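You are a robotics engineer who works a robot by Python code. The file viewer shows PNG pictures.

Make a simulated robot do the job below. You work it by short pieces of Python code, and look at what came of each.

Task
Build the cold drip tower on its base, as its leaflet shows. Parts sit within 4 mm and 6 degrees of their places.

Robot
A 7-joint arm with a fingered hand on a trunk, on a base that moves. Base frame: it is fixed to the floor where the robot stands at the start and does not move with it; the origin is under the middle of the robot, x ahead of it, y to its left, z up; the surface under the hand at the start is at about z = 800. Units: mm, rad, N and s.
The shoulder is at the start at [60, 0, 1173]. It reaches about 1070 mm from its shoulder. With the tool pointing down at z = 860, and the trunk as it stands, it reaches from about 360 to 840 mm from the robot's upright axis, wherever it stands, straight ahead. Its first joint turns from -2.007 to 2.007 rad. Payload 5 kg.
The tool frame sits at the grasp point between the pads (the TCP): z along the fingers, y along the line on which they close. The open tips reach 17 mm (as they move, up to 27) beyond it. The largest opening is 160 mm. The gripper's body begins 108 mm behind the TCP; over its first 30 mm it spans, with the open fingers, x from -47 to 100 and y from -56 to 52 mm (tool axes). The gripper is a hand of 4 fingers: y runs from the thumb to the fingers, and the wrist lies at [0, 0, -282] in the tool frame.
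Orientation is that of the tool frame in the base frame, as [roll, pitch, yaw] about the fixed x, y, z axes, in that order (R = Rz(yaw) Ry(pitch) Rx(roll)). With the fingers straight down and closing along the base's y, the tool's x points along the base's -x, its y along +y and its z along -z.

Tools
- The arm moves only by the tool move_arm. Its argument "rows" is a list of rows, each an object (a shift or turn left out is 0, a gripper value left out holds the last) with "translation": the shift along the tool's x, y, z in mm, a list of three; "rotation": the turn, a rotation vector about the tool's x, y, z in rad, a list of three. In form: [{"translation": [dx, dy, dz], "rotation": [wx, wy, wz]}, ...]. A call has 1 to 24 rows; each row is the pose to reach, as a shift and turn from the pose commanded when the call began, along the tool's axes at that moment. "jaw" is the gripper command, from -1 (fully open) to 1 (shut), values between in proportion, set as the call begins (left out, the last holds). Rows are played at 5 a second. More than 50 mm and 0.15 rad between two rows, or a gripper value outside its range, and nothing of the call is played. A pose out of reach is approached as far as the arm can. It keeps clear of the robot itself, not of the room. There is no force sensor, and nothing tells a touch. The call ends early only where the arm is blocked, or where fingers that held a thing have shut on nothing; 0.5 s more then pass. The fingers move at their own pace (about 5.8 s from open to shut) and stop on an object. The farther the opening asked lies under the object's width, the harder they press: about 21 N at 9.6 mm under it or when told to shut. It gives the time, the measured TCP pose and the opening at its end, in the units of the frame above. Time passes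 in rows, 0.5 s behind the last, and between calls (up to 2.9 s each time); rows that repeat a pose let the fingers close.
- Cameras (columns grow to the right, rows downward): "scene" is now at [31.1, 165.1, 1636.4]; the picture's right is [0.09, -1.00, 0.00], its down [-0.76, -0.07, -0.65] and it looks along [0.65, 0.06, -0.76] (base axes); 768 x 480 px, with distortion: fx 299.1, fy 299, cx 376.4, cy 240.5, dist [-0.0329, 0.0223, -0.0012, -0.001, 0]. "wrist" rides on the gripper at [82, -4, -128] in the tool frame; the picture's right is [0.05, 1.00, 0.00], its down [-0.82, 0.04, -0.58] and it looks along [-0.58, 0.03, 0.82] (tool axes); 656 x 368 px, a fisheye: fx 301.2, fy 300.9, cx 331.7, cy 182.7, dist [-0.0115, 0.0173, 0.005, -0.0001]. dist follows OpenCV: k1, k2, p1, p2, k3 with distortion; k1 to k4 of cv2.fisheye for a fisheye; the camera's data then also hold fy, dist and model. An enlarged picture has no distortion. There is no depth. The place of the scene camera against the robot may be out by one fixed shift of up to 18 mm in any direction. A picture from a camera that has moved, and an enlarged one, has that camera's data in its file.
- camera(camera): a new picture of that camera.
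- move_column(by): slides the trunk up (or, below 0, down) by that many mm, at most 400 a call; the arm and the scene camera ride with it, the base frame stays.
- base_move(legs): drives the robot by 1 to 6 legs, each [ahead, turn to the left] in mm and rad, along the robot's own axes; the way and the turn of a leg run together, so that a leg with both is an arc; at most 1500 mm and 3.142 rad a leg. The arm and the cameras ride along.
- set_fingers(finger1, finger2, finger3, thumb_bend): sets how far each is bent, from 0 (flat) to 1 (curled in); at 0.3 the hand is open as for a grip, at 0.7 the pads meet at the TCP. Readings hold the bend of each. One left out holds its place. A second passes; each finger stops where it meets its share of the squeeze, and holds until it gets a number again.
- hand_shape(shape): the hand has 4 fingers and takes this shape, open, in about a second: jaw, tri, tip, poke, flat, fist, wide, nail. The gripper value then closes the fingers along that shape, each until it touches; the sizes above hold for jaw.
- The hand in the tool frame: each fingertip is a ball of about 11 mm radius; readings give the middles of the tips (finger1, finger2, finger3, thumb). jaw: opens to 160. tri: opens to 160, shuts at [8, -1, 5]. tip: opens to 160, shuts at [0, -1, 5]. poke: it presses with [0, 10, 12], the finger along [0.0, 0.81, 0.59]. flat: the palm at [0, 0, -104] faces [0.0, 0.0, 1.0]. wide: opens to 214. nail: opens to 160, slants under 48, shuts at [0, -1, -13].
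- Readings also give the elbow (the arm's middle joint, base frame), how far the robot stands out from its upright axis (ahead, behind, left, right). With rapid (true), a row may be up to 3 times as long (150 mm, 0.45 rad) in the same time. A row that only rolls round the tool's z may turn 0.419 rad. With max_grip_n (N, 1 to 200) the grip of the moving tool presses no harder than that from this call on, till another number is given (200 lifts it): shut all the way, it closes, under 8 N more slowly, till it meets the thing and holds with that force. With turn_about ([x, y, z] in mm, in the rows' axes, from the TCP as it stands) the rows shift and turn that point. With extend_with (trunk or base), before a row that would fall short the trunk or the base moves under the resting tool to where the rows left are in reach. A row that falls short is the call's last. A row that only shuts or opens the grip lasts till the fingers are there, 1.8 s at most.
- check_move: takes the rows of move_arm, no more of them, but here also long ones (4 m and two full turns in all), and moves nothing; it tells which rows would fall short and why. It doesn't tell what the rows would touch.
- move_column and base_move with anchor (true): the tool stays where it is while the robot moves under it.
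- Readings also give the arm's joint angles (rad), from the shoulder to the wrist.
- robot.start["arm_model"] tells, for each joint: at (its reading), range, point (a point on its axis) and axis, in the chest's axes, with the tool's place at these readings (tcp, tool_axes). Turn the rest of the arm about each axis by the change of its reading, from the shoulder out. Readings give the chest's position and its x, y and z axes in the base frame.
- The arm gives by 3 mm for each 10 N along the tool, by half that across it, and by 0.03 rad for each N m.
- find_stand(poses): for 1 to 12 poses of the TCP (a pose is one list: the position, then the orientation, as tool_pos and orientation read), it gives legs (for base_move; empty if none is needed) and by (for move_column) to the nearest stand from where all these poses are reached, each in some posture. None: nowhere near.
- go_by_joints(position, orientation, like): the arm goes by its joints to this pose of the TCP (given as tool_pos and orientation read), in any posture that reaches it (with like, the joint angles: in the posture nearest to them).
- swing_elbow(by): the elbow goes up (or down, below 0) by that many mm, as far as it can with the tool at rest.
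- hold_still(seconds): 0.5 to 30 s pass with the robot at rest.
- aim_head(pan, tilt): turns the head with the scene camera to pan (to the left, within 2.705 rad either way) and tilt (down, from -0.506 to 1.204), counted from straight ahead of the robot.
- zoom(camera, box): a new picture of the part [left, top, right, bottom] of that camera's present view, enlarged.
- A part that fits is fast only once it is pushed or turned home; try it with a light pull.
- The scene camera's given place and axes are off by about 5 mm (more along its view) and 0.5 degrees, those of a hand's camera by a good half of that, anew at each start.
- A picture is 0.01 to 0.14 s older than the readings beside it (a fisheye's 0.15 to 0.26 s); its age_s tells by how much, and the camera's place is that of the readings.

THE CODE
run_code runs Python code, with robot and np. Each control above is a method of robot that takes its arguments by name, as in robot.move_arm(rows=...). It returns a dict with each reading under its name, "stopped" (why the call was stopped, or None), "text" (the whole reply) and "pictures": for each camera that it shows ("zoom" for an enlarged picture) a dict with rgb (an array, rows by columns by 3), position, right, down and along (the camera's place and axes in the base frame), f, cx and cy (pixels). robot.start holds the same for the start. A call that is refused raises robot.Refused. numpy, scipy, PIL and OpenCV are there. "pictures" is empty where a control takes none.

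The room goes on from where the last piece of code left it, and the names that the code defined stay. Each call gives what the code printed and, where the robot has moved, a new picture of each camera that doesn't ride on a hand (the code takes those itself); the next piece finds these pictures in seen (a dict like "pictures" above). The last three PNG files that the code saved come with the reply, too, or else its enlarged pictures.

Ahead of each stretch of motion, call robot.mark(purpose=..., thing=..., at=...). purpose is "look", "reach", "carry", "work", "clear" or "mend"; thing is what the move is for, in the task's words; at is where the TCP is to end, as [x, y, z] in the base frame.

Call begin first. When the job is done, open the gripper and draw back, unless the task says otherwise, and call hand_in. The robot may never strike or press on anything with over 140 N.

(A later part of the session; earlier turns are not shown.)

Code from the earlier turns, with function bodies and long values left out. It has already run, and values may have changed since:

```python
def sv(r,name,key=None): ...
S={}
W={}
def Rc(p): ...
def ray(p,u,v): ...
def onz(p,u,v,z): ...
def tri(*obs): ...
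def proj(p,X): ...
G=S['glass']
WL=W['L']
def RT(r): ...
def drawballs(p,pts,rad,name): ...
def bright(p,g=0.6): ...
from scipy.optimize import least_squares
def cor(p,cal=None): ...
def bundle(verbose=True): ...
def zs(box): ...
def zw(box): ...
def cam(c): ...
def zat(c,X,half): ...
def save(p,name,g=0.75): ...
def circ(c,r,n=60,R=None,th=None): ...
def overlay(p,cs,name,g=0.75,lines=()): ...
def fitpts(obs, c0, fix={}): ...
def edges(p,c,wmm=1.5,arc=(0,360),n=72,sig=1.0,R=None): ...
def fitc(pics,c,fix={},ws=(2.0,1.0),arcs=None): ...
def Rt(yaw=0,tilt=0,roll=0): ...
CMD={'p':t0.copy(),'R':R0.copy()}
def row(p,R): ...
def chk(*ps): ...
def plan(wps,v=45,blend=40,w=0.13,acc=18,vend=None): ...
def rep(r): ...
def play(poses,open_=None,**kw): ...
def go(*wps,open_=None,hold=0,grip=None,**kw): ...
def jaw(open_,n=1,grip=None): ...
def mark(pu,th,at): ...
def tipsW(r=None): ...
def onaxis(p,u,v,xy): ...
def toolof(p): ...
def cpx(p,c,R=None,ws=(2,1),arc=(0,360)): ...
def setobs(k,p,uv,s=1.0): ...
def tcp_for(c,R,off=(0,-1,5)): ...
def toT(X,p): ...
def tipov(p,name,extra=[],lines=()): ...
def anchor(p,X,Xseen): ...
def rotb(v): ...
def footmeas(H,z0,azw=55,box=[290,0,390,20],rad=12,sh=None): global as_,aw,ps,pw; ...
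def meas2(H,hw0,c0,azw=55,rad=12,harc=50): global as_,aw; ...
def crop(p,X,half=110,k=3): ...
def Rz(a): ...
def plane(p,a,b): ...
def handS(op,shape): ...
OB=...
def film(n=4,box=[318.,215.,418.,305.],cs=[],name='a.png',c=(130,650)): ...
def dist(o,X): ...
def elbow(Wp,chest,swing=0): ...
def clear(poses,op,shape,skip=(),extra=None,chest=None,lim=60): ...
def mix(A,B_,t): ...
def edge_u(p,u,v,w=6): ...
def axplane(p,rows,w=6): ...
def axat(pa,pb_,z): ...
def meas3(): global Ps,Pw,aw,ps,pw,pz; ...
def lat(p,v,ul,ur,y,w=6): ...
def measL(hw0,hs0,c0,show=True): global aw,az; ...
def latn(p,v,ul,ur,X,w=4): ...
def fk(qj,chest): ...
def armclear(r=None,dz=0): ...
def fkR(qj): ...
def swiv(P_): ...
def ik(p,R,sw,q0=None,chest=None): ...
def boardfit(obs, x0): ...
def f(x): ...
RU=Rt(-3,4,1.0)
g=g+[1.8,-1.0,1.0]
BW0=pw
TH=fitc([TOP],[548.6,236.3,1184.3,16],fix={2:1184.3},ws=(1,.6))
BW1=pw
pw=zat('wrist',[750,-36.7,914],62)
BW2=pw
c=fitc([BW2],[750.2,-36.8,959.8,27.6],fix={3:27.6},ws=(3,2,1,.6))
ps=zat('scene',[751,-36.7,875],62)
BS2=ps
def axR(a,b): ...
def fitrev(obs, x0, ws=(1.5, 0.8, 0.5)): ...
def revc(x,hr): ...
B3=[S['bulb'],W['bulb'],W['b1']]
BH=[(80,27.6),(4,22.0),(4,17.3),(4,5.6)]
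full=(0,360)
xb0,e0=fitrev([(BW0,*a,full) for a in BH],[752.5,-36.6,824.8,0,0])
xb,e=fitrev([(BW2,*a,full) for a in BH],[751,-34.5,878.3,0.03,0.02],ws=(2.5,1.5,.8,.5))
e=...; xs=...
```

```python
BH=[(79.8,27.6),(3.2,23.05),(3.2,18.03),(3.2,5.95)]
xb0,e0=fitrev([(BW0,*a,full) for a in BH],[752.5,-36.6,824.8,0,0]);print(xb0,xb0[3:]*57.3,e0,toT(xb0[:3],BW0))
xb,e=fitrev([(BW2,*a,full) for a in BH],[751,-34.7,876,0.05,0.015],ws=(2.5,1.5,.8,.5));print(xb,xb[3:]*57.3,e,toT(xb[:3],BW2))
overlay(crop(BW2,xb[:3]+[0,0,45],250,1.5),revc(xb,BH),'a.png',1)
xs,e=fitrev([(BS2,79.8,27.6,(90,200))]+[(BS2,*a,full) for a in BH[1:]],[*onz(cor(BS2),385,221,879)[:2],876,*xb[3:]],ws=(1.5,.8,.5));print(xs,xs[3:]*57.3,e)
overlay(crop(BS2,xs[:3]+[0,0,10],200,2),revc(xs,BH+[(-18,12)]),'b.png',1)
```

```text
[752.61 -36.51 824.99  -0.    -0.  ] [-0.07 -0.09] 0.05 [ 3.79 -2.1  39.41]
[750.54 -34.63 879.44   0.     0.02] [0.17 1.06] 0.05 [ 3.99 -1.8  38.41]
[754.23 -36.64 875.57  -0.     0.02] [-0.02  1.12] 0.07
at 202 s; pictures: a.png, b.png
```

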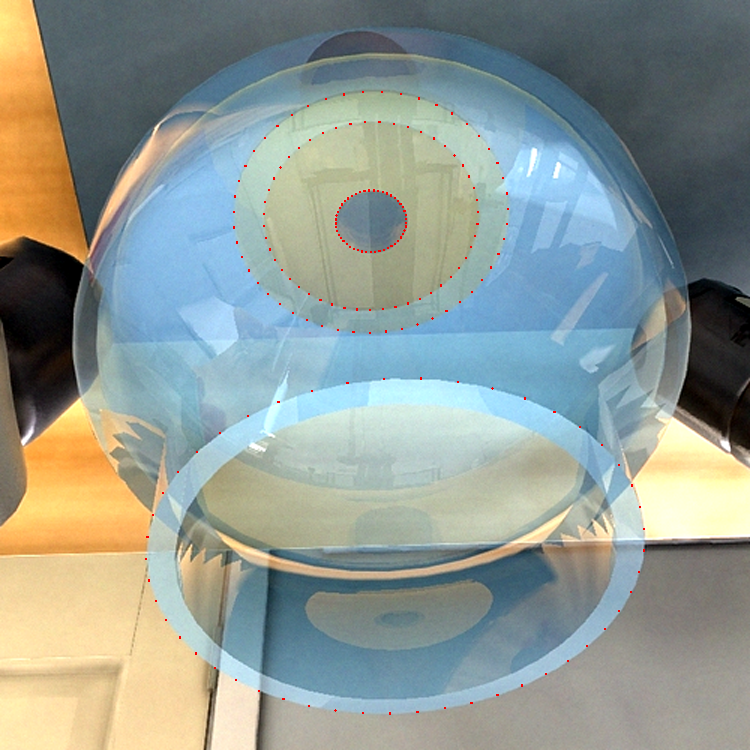

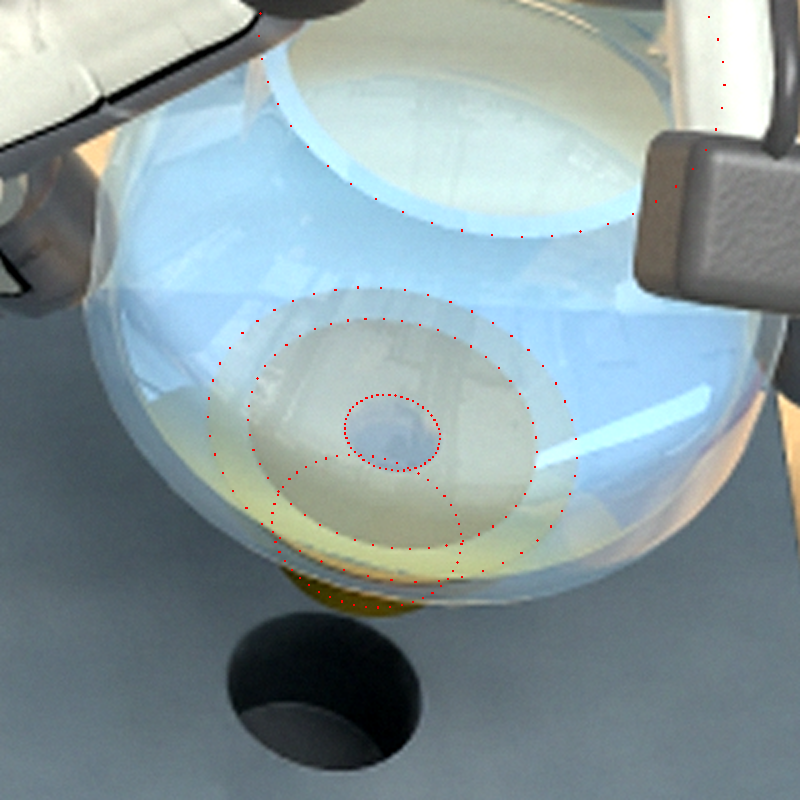

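```python
bT=toT(xb[:3],BW2)
RV=Rz(-47)@rotb([np.radians(1.0),0,0])@RU
H=TH[0][:3]
h=tcp_for(H+[0,0,29],RV,bT)+[0.5,-1,2]
held=[[*(bT+[0,0,-40]),44],[*(bT+[0,0,8]),14]]
del OB['bulb']
path=plan([([735,-30,1130],RU),([660,80,1300],mix(RU,RV,.5)),(h+[0,0,48],RV),(h,RV)],blend=[60,60,25],v=42,w=0.13,acc=10,vend=8)
cl=clear(path,78,'tip',extra=held);print(len(path),cl)
assert all(v[0]>6 for v in cl.values())
r=play(path+[path[-1]]*2)
pw=zat('wrist',H+[0,0,45],70);print(toolof(pw)[1]);R_,t_=toolof(pw)
xb,e=fitrev([(pw,*a,full) for a in BH],[*(t_+R_@bT),0,0],ws=(2.5,1.5,.8,.5));print(xb,xb[3:]*57.3,e,toT(xb[:3],pw))
overlay(pw,revc(xb,BH),'a.png')
ps=zat('scene',H+[0,0,25],64)
xs,e=fitrev([(ps,*a,full) for a in BH],[*(H+[0,0,29]),0,0],ws=(2.5,1.5,.8,.5));print(xs,xs[3:]*57.3,e)
overlay(ps,revc(xs,BH)+[[538.03,303.33,1188.3,5],[559.2,169.4,1188.3,5]],'b.png')
```

```text
20 {'ledge': (13, 0), 'leaf': (21, 0), 'arm:leaf': (49, 0), 'pR': (44, 19), 'pL': (43, 19), 'top': (9, 19)}
t 206.9 stop None pos [ 549.7  237.3 1250.7] err [-0.9   2.41 -3.23] rot(mrad) [-0.81  2.35  2.12] grip 92.3 elbow [216.1, 90.7, 1714.4] chest 1372.5
  tips [[29.2, 95.0, 3.8], [-1.0, 47.8, 5.5], [-29.9, 97.3, 4.2], [0.1, -51.7, 4.3]] [0.27, 0.51, 0.25, 0.45]
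[ 550.63  236.97 1250.3 ]
[ 549.21  237.78 1211.74    0.01    0.  ] [0.34 0.05] 0.06 [ 4.13 -1.79 38.33]
[ 550.58  238.39 1210.63    0.      0.  ] [0.21 0.06] 0.05
at 207 s; pictures: scene, a.png, b.png
```

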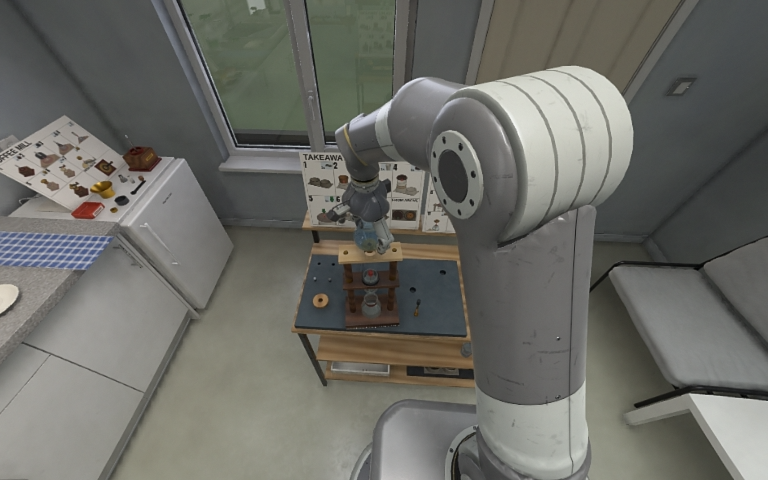

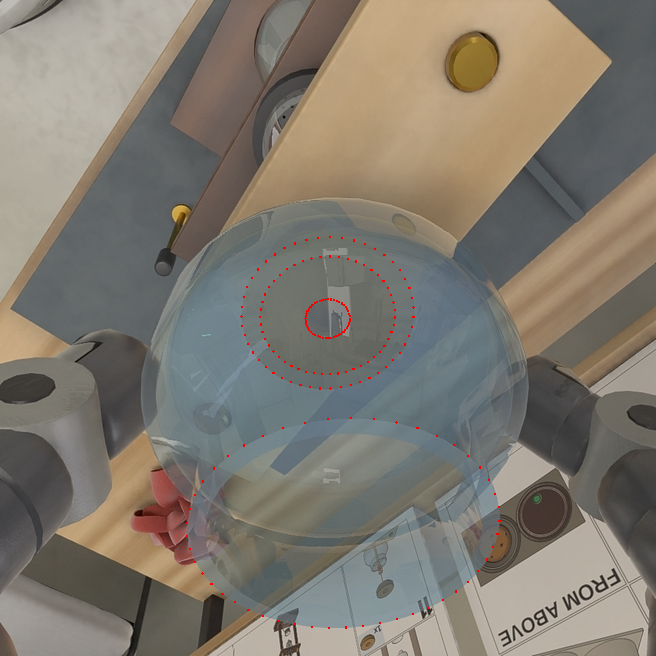

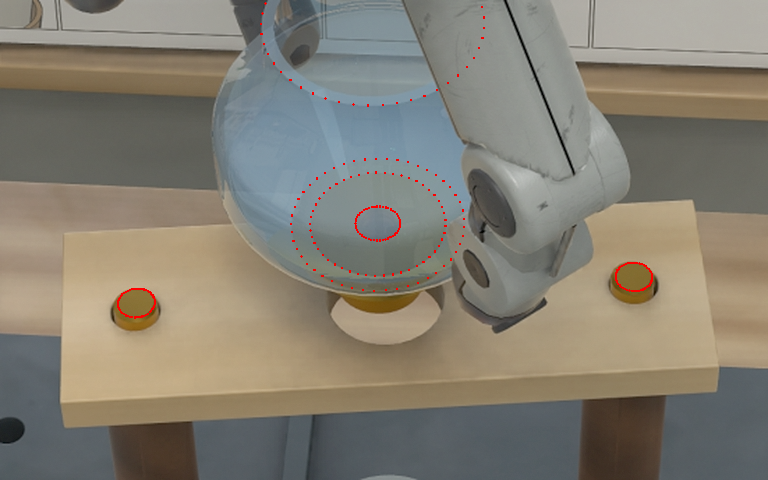

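```python
PLt=np.array([538.03,303.33,1188.3]);PRt=np.array([559.2,169.4,1188.3])
pl_=zat('wrist',PLt,18)
a=fitc([pl_],[*onz(cor(pw),473,60,1188.3),5],fix={2:1188.3},ws=(.5,.3));b=fitc([pl_],a[0],fix={3:5.0},ws=(.3,));print(a,b)
print('scene pins',fitc([ps],[*PLt,5],fix={2:1188.3,3:5},ws=(.5,)),fitc([ps],[*PRt,5],fix={2:1188.3,3:5},ws=(.5,)),fitc([ps],TH[0],fix={2:1184.3,3:15.92},ws=(.8,),arcs=[(100,260)]))
aw=anchor(pw,PLt,a[0][:3])
xj,e=fitrev([(aw,*k,full) for k in BH]+[(ps,*k,full) for k in BH],[*(xb[:3]+PLt-a[0][:3]),*xb[3:]],ws=(1.2,.8,.5));print(xj,e,xj[:3]-H,'wrist only',xb[:3]+PLt-a[0][:3]-H,'scene only',xs[:3]-H)
overlay(pl_,[a[0]],'a.png')
```

```text
(array([ 536.5 ,  303.96, 1188.3 ,    5.18]), 0.12) (array([ 534.31,  303.74, 1195.84,    5.  ]), 0.1)
scene pins (array([ 538.19,  303.62, 1188.3 ,    5.  ]), 0.12) (array([ 559.56,  169.64, 1188.3 ,    5.  ]), 0.1) (array([ 549.03,  236.75, 1184.3 ,   15.92]), 0.04)
[ 550.75  237.11 1211.68    0.01    0.  ] 0.08 [ 1.86  0.5  27.38] wrist only [ 1.85  0.52 27.44] scene only [ 1.69  1.77 26.33]
at 207 s; pictures: a.png
```

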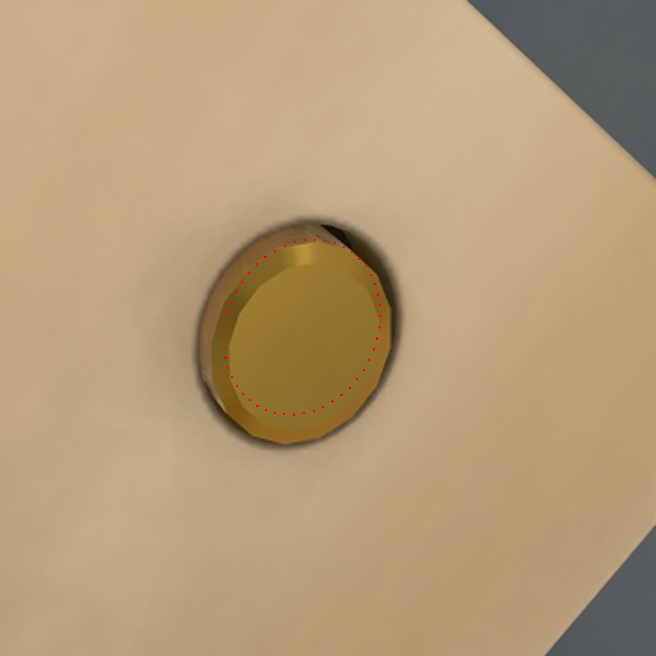

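```python
h2=CMD['p']+[-1.4,-1.5,0];R1=CMD['R']
r=play([(h2+[0,0,-d],R1) for d in (1.5,5,9,13,17,20.5,22.5,22.5)])
def measB(z):
    global pw,ps,xb,xs
    pw=zat('wrist',H+[0,0,30],70);R_,t_=toolof(pw)
    xb,e=fitrev([(pw,*a,full) for a in BH],[*(t_+R_@bT),0,0],ws=(2,1.2,.8,.5))
    pl_=zat('wrist',PLt,18);a=fitc([pl_],[*(PLt[:2]+[-1,-0.2]),1184.3,6.8],fix={2:1184.3,3:6.75},ws=(2,1,.5))
    ps=zat('scene',H+[0,0,25],64)
    xs,e2=fitrev([(ps,*a_,full) for a_ in BH],[*(H+[0,0,z]),0,0],ws=(2,1.2,.8,.5))
    print('wrist',xb[:3]-H+np.r_[PLt[:2]+[0,.3]-a[0][:2],0],xb[3:]*57.3,e,toT(xb[:3],pw),'scene',xs[:3]-H,xs[3:]*57.3,e2)
    overlay(pl_,[a[0]],'a.png');overlay(ps,revc(xs,BH)+[[*PLt,5],[*PRt,5]],'b.png')
measB(4.5)
```

```text
t 208.7 stop None pos [ 548.4  235.3 1229.9] err [-0.8   1.91 -1.53] rot(mrad) [-2.1   3.88  1.99] grip 92.3 elbow [224.7, 96.3, 1717.0] chest 1372.5
  tips [[29.2, 95.0, 3.8], [-1.0, 47.8, 5.5], [-29.9, 97.3, 4.2], [0.1, -51.7, 4.3]] [0.27, 0.51, 0.25, 0.45]
wrist [-0.13  0.05  6.48] [0.35 0.02] 0.07 [ 4.12 -1.79 38.36] scene [0.9  0.17 5.11] [0.22 0.09] 0.06
at 209 s; pictures: scene, a.png, b.png
```

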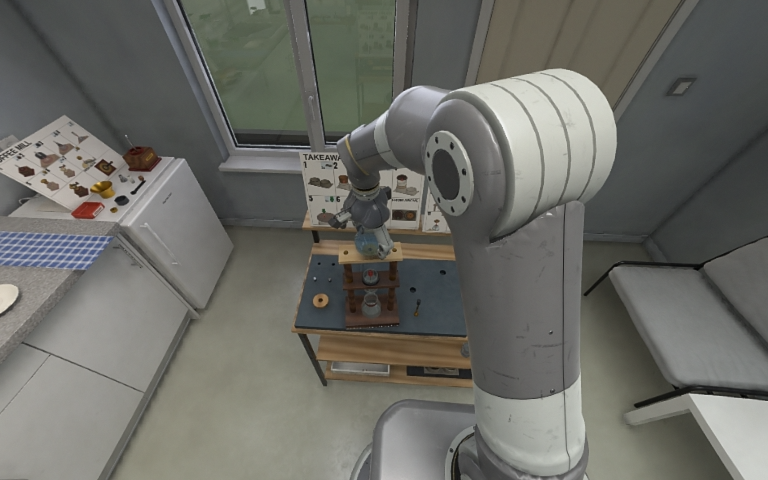

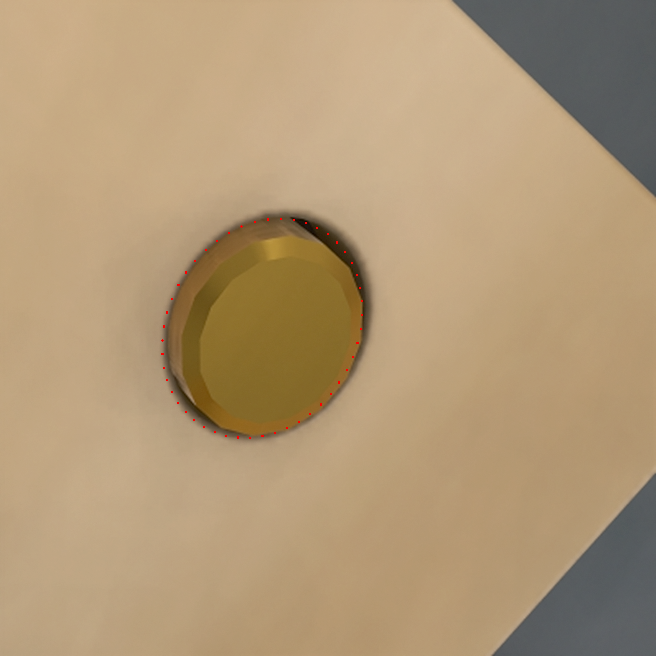

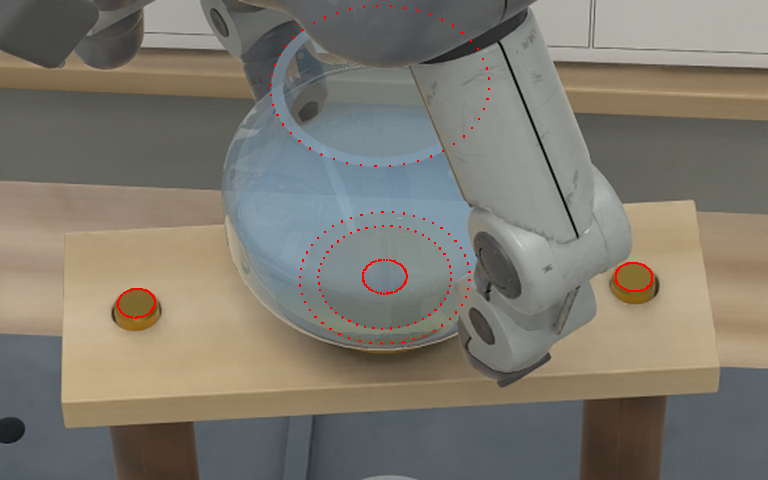

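```python
h2=h2+[-0.2,0,0]
r=play([(h2+[0,0,-d],R1) for d in (24.5,26.5,28,29,29)])
measB(0)
```

```text
t 209.8 stop None pos [ 548.3  234.3 1223.6] err [-0.7   0.91 -1.33] rot(mrad) [-0.81  2.35  2.12] grip 93.1 elbow [225.4, 98.0, 1712.1] chest 1372.6
  tips [[29.2, 95.0, 3.8], [-1.0, 47.8, 5.5], [-29.9, 97.3, 4.2], [0.1, -51.7, 4.3]] [0.27, 0.51, 0.25, 0.45]
wrist [-1.96 -0.72  2.35] [0.2  0.08] 0.07 [ 4.05 -1.72 38.14] scene [-0.05 -0.34  0.24] [0.05 0.12] 0.05
at 210 s; pictures: scene, a.png, b.png
```

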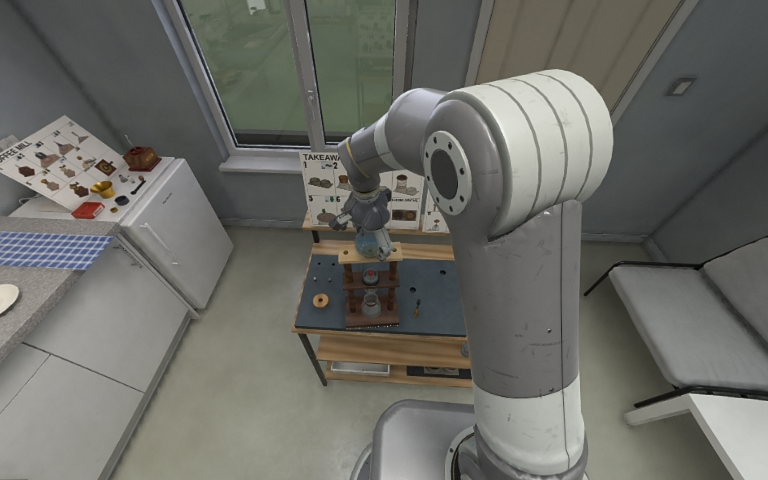

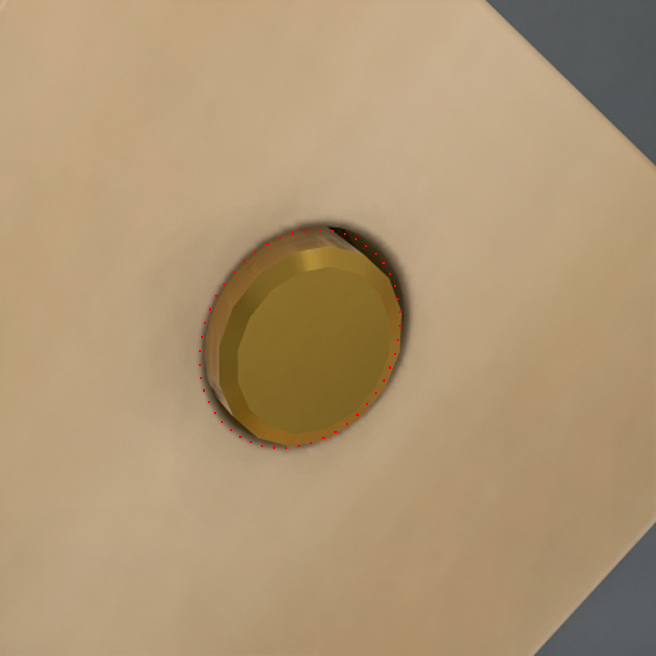

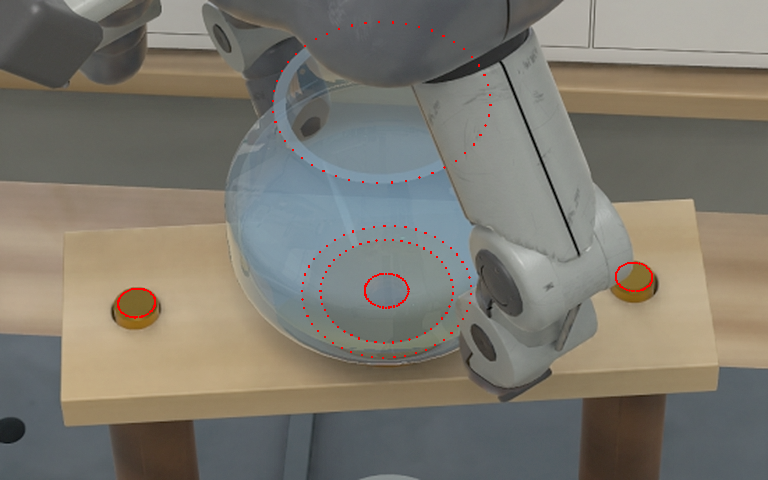

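```python
mark('clear','bulb',CMD['p']+[0,0,95])
r=jaw(112)
OB['bulb']=('c',*H[:2],43,1184,1250);OB['neck']=('c',*H[:2],28,1250,1265)
F=film(2,box=[325.,205.,415.,300.],cs=[[*PLt,5],[*PRt,5]])
VD=fitc([WL,W['l1'],G],[554.1,72.1,826.5,8.5],ws=(2,1,.6));print('valve disc',VD)
print('knob',onaxis(G,324.5,303,VD[0][:2]),onaxis(G,321,325,VD[0][:2]),tri((cor(G),324.5,303),(cor(WL),429,254)))
RW=Rt(60,25,1.0)
g=tcp_for([*VD[0][:2],919],RW,(0,-1.5,5))
p0=CMD['p'].copy()
path=plan([(p0+[0,0,105],CMD['R']),([560,25,1320],mix(CMD['R'],RW,.75)),([558,35,1120],RW),(g+[0,0,60],RW),(g+[0,0,30],RW)],blend=[30,50,40,12],v=47,w=0.147,acc=15,vend=13)
print(len(path),clear(path,112,'tip'),'\n',clear([(g,RW)],112,'tip'),chk(*path[::2],(g,RW)))
```

```text
t 211.3 stop None pos [ 547.7  234.6 1223.9] err [-1.3   1.21 -1.03] rot(mrad) [-0.81  2.35  2.12] grip 112.2 elbow [222.4, 98.5, 1709.7] chest 1372.5
  tips [[29.8, 123.7, -14.5], [0.0, 66.3, 5.8], [-29.8, 122.0, -11.4], [0.2, -67.8, 4.4]] [0.01, 0.42, 0.03, 0.42]
valve disc (array([554.32,  72.17, 826.95,   8.46]), 0.13)
knob [554.42  72.64 926.72] [554.28  71.94 905.53] (array([554.54,  72.57, 926.57]), np.float64(0.0))
23 {'tower': (37, 19), 'pR': (55, 0), 'pL': (57, 0), 'valve': (50, 22), 'top': (37, 15), 'bulb': (10, 0), 'neck': (22, 0)} 
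 {'tower': (53, 0), 'pR': (55, 0), 'valve': (47, 0)} every row is in reach
fingertips at the last pose, as now bent (base frame): [[427.0, 105.0, 924.0], [495.0, 108.0, 917.0], [457.0, 152.0, 947.0], [612.0, 40.0, 917.0]]
at 211 s; pictures: scene, a.png
```

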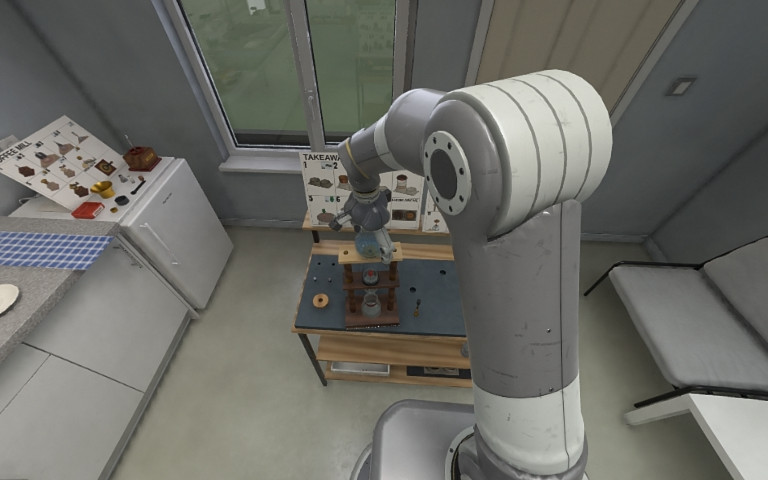

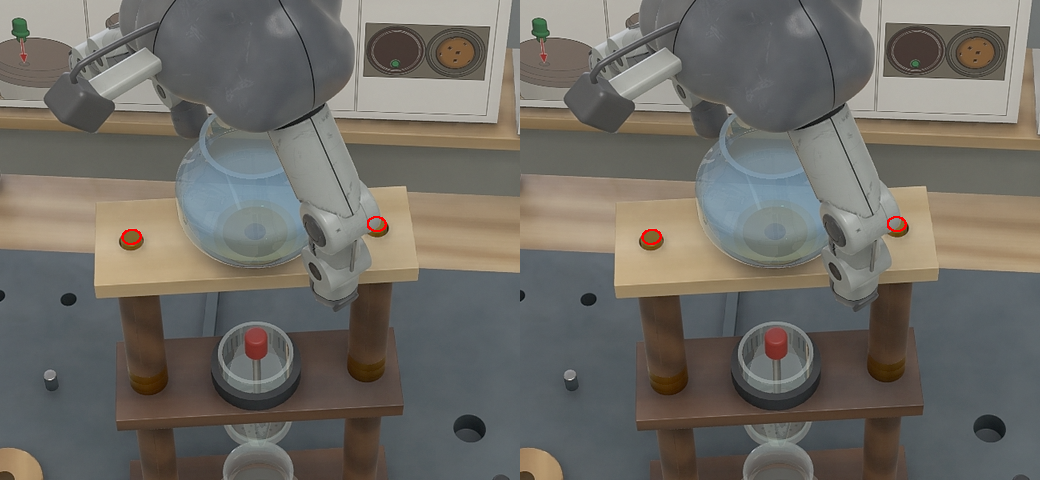

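```python
r=go((p0+[0,0,100],None),v=30,acc=10,vend=25)
mark('reach','valve',g)
path=plan([([560,25,1322],mix(CMD['R'],RW,.72)),([558,35,1120],RW),(g+[0,0,60],RW),(g+[0,0,28],RW)],blend=[50,40,12],v=46,w=0.146,acc=18,vend=11)
cl=clear(path,100,'tip');print(len(path),cl)
assert all(v[0]>20 for v in cl.values())
r=play(path+[path[-1]],open_=32)
pw=zat('wrist',[*VD[0][:2],890],50);print(toolof(pw)[1])
c=fitc([pw],VD[0],fix={3:8.5,2:827},ws=(4,2.5,1.5,.8));print(c,c[0][:3]-toolof(pw)[1],VD[0][:3]-CMD['p'])
tipov(pw,'a.png',[c[0],[*c[0][:2],926.5,7],[*c[0][:2],905.5,7]])
TOP2=zat('scene',H+[0,0,35],64)
xs,e2=fitrev([(TOP2,*a_,full) for a_ in BH],[*H,0,0],ws=(2,1.2,.8,.5));print('bulb',xs[:3]-H,xs[3:]*57.3,e2);XB=xs
overlay(TOP2,revc(xs,BH)+[[*PLt,5],[*PRt,5]],'b.png')
```

```text
t 212.9 stop None pos [ 548.6  232.8 1323.4] err [-0.4  -0.59 -1.53] rot(mrad) [1.11 0.06 3.33] grip 112.1 elbow [190.6, 78.1, 1727.7] chest 1372.5
  tips [[29.8, 123.7, -14.5], [0.0, 66.3, 5.8], [-30.0, 124.0, -15.1], [0.2, -67.8, 4.4]] [0.01, 0.42, 0.01, 0.42]
21 {'tower': (37, 16), 'pR': (55, 13), 'valve': (44, 20), 'top': (31, 13), 'neck': (46, 2)}
t 218.2 stop None pos [552.6  71.8 949.2] err [ 0.56  0.77 -2.35] rot(mrad) [ 2.41  0.84 -0.7 ] grip 32.6 elbow [362.7, -170.6, 1550.7] chest 1373.3
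  tips [[29.8, 125.8, -14.9], [0.2, 25.9, 6.7], [-29.5, 124.0, -16.1], [0.5, -29.0, 4.3]] [0.01, 0.62, 0.02, 0.62]
[550.86  74.13 951.11]
(array([553.93,  76.37, 827.  ,   8.5 ]), 0.08) [   3.07    2.24 -124.11] [   2.29    1.13 -124.61]
bulb [ 0.63 -0.31 -1.36] [-0.1   0.09] 0.06
at 218 s; pictures: scene, a.png, b.png
```

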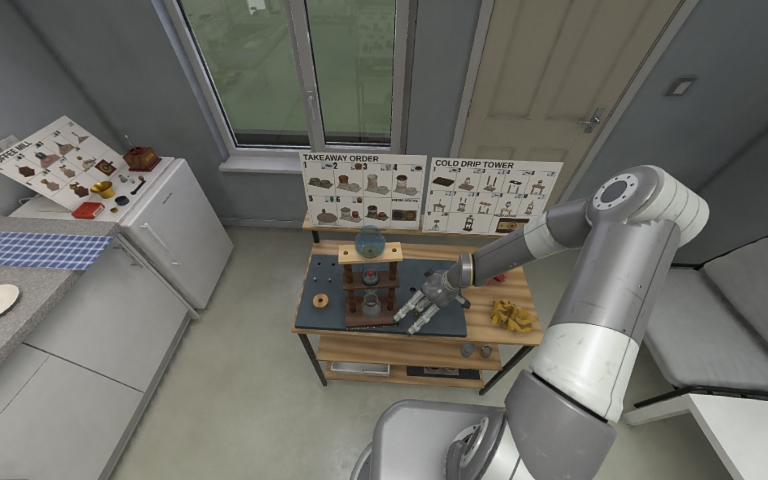

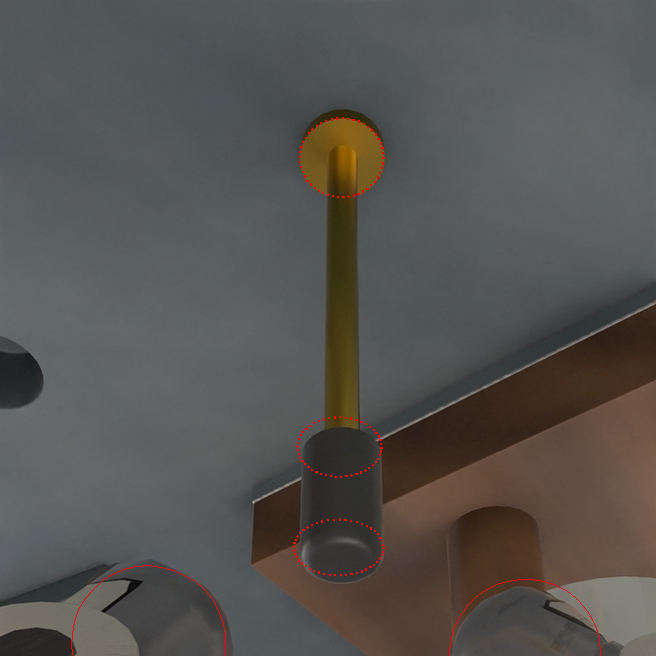

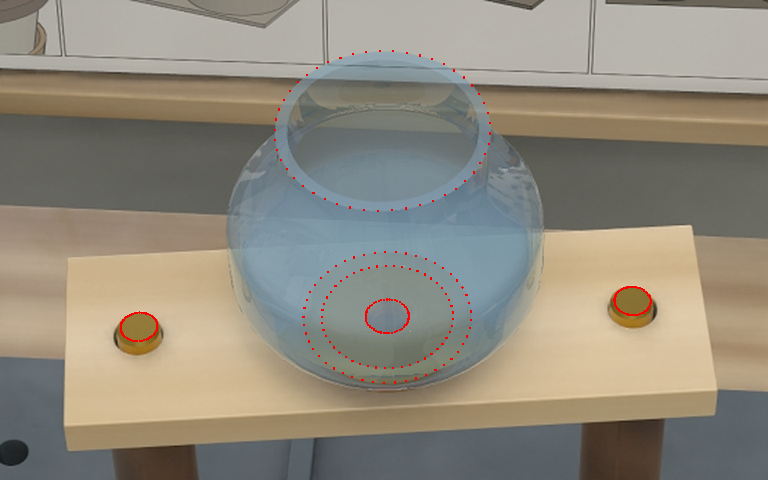

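```python
g=g+[0.3,0.1,1.8]
r=go((g,None),open_=28,v=12,acc=8,grip=200)
r=jaw(5)
pw=zat('wrist',[*VD[0][:2],890],50);tipov(pw,'a.png');VW0=pw
assert 8<r['grip_width']<15
mark('carry','valve',[547,236,1288])
r=go((g+[0,0,48],None),v=16,acc=5,vend=12,hold=1)
pw=zat('wrist',[*VD[0][:2],915],60);save(pw,'b.png');VW1=pw;print(toolof(pw)[1])
ps=zat('scene',[*VD[0][:2],870],45);save(ps,'c.png');VS1=ps
```

```text
t 219.5 stop None pos [552.9  72.7 923.9] err [ 0.56  1.57 -1.45] rot(mrad) [ 1.55  1.34 -1.7 ] grip 28.5 elbow [376.1, -169.3, 1529.0] chest 1373.3
  tips [[30.3, 124.0, -15.3], [-0.7, 22.7, 5.8], [-29.8, 121.3, -12.4], [0.1, -26.4, 4.6]] [0.02, 0.63, 0.03, 0.63]
t 221.0 stop None pos [552.8  72.7 923.9] err [ 0.46  1.57 -1.45] rot(mrad) [ 1.55  1.34 -1.7 ] grip 10.5 elbow [375.9, -166.6, 1531.8] chest 1373.3
  tips [[29.8, 113.3, -6.0], [0.4, 12.7, 5.9], [-30.2, 109.7, -3.1], [0.2, -16.5, 3.1]] [0.11, 0.69, 0.14, 0.67]
t 222.4 stop None pos [552.1  73.4 972.4] err [-0.24  2.27 -0.95] rot(mrad) [ 2.41  0.84 -1.7 ] grip 10.1 elbow [353.9, -170.2, 1567.5] chest 1373.3
  tips [[30.1, 94.5, 4.0], [0.4, 12.7, 5.9], [-30.4, 96.6, 3.9], [0.2, -16.5, 3.1]] [0.27, 0.69, 0.25, 0.67]
[550.13  73.92 973.57]
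at 222 s; pictures: scene, a.png, b.png, c.png
```

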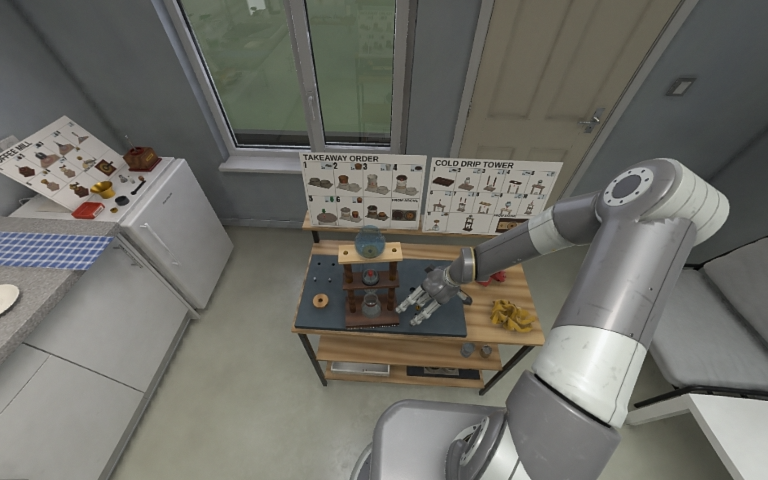

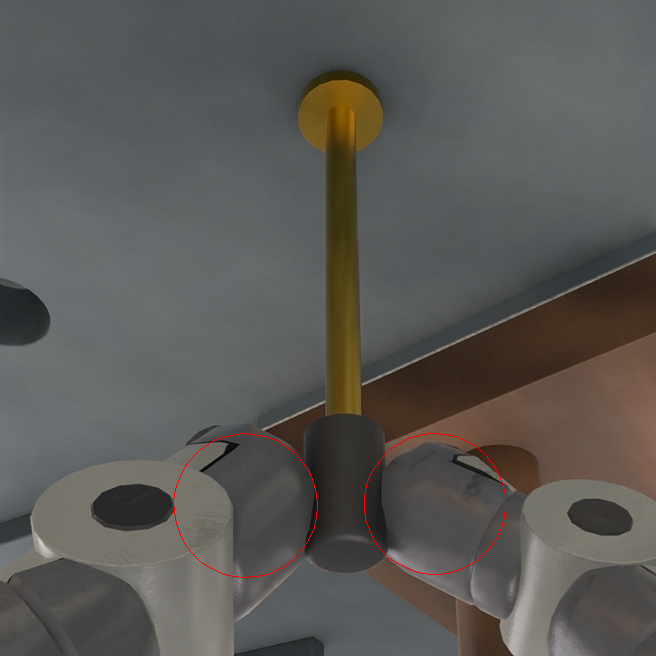

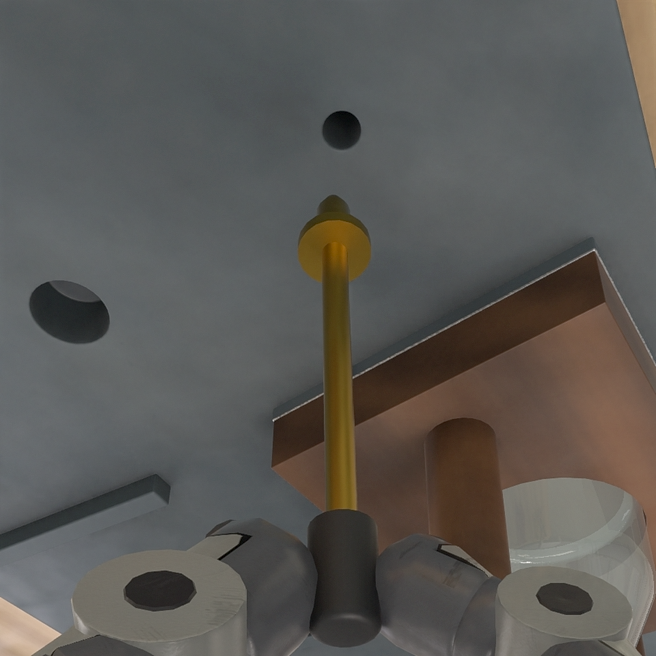

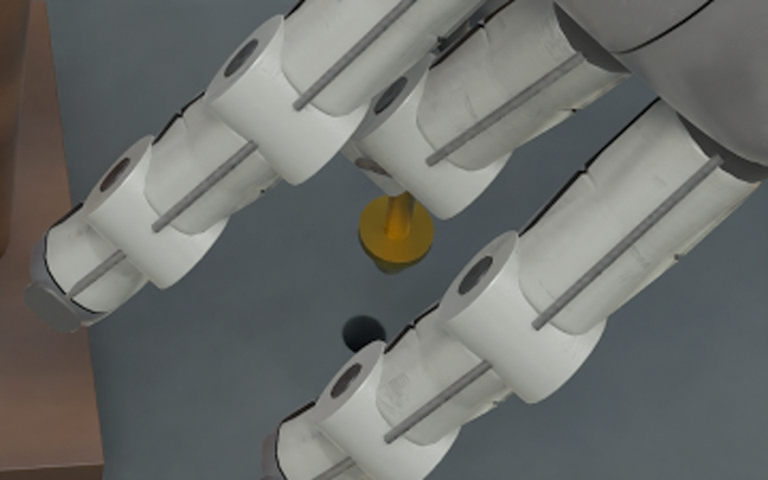

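```python
BC=np.array([H[0]-0.3,H[1]-0.4,1184.3])
h=np.r_[BC[:2]+g[:2]-VD[0][:2],1313]
del OB['valve']
held=[[*(RW.T@np.array([0,0,-dz])+[0,-1.5,5]),9] for dz in range(0,110,12)]
path=plan([([552,55,1150],None),([550,75,1405],None),([h[0],h[1],1410],None),(h,None)],blend=[40,60,28],v=44,acc=14,vend=7)
cl=clear(path,12,'tip',extra=held,skip=['bulb','neck']);print(len(path),cl,clear(path,12,'tip'),[np.round(p-h) for p,R in path[-8:]])
assert all(v[0]>5 for v in cl.values())
r=play(path+[path[-1]]*2)
pw=zat('wrist',BC+[0,0,15],32);save(pw,'a.png');print(toolof(pw)[1])
ps=zat('scene',BC+[0,0,25],45);save(ps,'b.png')
pw2=zat('wrist',BC+[0,0,70],70);save(pw2,'c.png')
```

```text
20 {'tower': (37, 2), 'pR': (48, 19), 'pL': (48, 19), 'top': (7, 19)} {'tower': (37, 2), 'pR': (55, 0), 'top': (39, 5), 'bulb': (45, 19), 'neck': (30, 19)} [array([  2., -84.,  94.]), array([  1., -42.,  96.]), array([ 0., -6., 89.]), array([ 0.,  0., 59.]), array([ 0.,  0., 34.]), array([ 0.,  0., 16.]), array([0., 0., 5.]), array([0., 0., 0.])]
t 227.1 stop None pos [ 545.4  237.5 1310.9] err [-1.21  2.31 -2.1 ] rot(mrad) [ 0.68  1.84 -0.7 ] grip 10.1 elbow [202.8, -86.9, 1727.6] chest 1373.1
  tips [[30.1, 94.5, 4.0], [0.4, 12.7, 5.9], [-30.3, 95.4, 5.4], [0.2, -16.5, 3.1]] [0.27, 0.69, 0.26, 0.67]
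[ 544.86  240.57 1311.28]
at 227 s; pictures: scene, a.png, b.png, c.png
```

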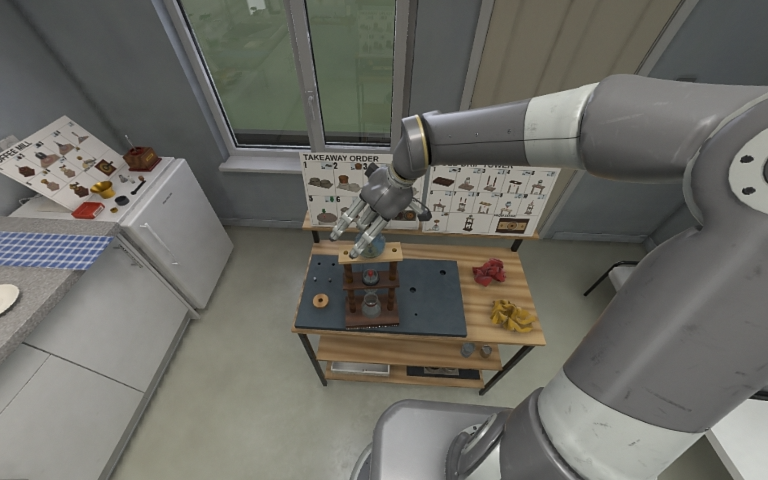

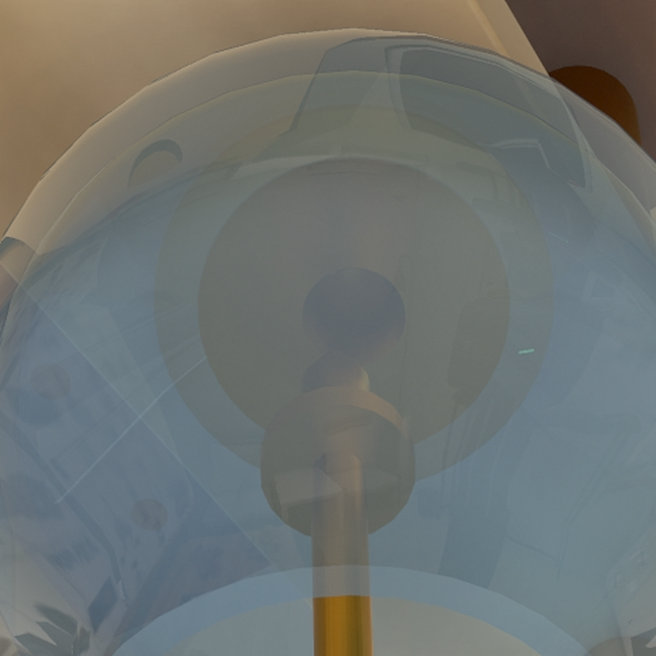

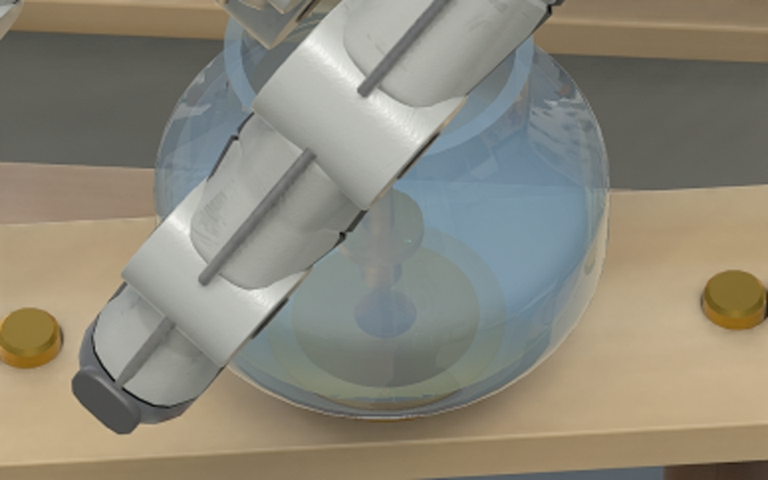

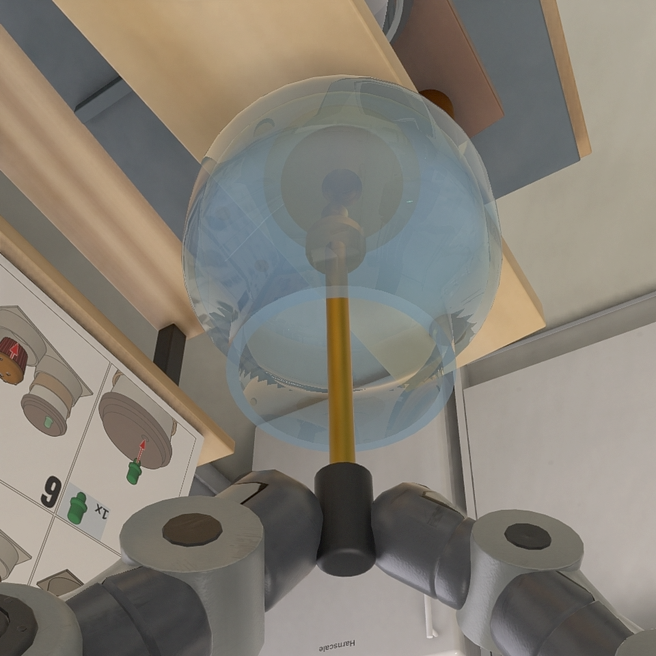

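```python
HO=BC+[0,0,3.2]
hw=fitc([pw],[*onz(cor(pw),354,314,HO[2]),18.03],fix={2:HO[2],3:18.03},ws=(1,.5));hs=fitc([ps],[*onz(cor(ps),385,314,HO[2]),18.03],fix={2:HO[2],3:18.03},ws=(1,.5),arcs=[(100,310)]);print(hw,hs)
aw=anchor(pw,HO,hw[0][:3]);as_=anchor(ps,HO,hs[0][:3]);aw2=anchor(pw2,HO,hw[0][:3])
X,e=tri((aw,338,473),(as_,381,221));print(X-HO,e)
c,e=fitc([aw,as_],[*X,8.5],fix={3:8.5},ws=(.6,.4),arcs=[(-30,150),(-100,-10)]);print(c[:3]-HO,e)
print('stem lateral',latn(aw2,320,328,350,c),latn(aw2,450,329,355,c))
overlay(crop(aw,c[:3]-[0,0,8],160,2),[c,[*HO,6]],'a.png',1);overlay(crop(as_,c[:3]-[0,0,8],110,3),[c,[*HO,6]],'b.png',1)
```

```text
(array([ 547.36,  239.99, 1187.5 ,   18.03]), 0.15) (array([ 548.75,  236.3 , 1187.5 ,   18.03]), 0.04)
[ 1.95  0.77 25.52] 0.4
[ 2.54  1.34 25.55] 0.05
stem lateral [  -0.78    0.4  1241.26] [  -2.02    1.02 1284.58]
at 227 s; pictures: a.png, b.png
```

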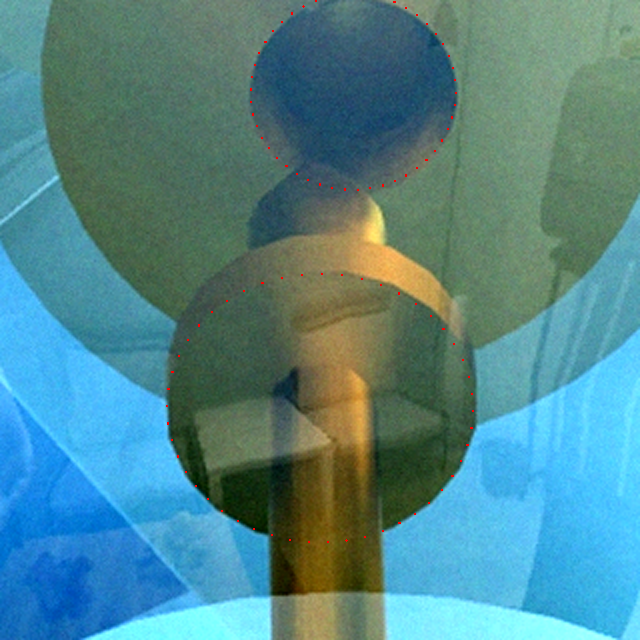

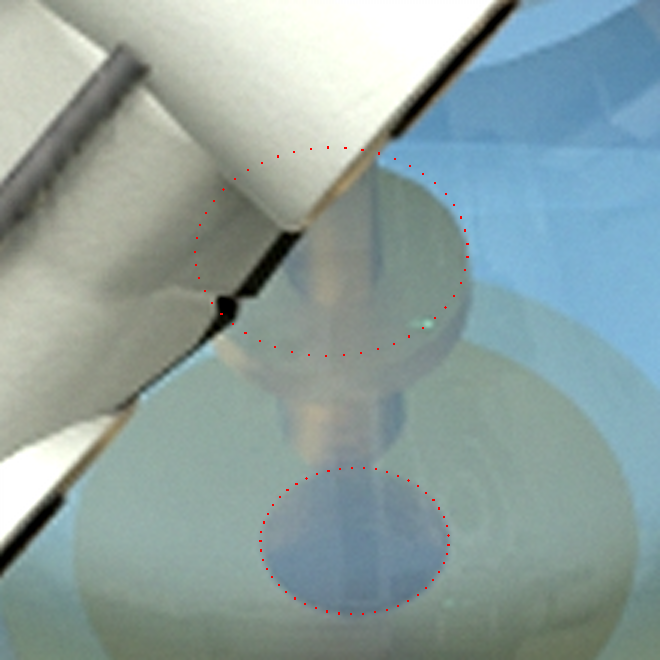

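```python
dc=CMD['p']+[2,1,-98]
dR=rotb(np.cross([-0.023,0.0115,1],[0,0,1]))
h2=dc+[-2.2,-1.0,0]+dR@(CMD['p']-dc);R1=dR@CMD['R']
r=play([(h2+[0,0,-d],R1) for d in (1.5,4.5,8,12,15,15)])
pw=zat('wrist',BC+[0,0,15],32);ps=zat('scene',BC+[0,0,25],45)
hw=fitc([pw],hw[0],fix={2:HO[2],3:18.03},ws=(2,1,.5));aw=anchor(pw,HO,hw[0][:3]);as_=anchor(ps,HO,hs[0][:3])
overlay(crop(aw,HO+[0,0,4],180,1.8),[[*HO,18],[*(HO+[0,0,10]),8.5]],'a.png',1);overlay(as_,[[*HO,18],[*(HO+[0,0,10]),8.5],[*PLt,5],[*PRt,5]],'b.png')
```

```text
t 228.5 stop None pos [ 545.2  233.8 1294.9] err [-1.46  0.74 -3.1 ] rot(mrad) [-2.93 -3.7   0.16] grip 10.1 elbow [211.9, -91.3, 1719.5] chest 1373.1
  tips [[30.1, 94.5, 4.0], [0.4, 12.7, 5.9], [-30.3, 95.4, 5.4], [0.2, -16.5, 3.1]] [0.27, 0.69, 0.26, 0.67]
at 228 s; pictures: scene, a.png, b.png
```

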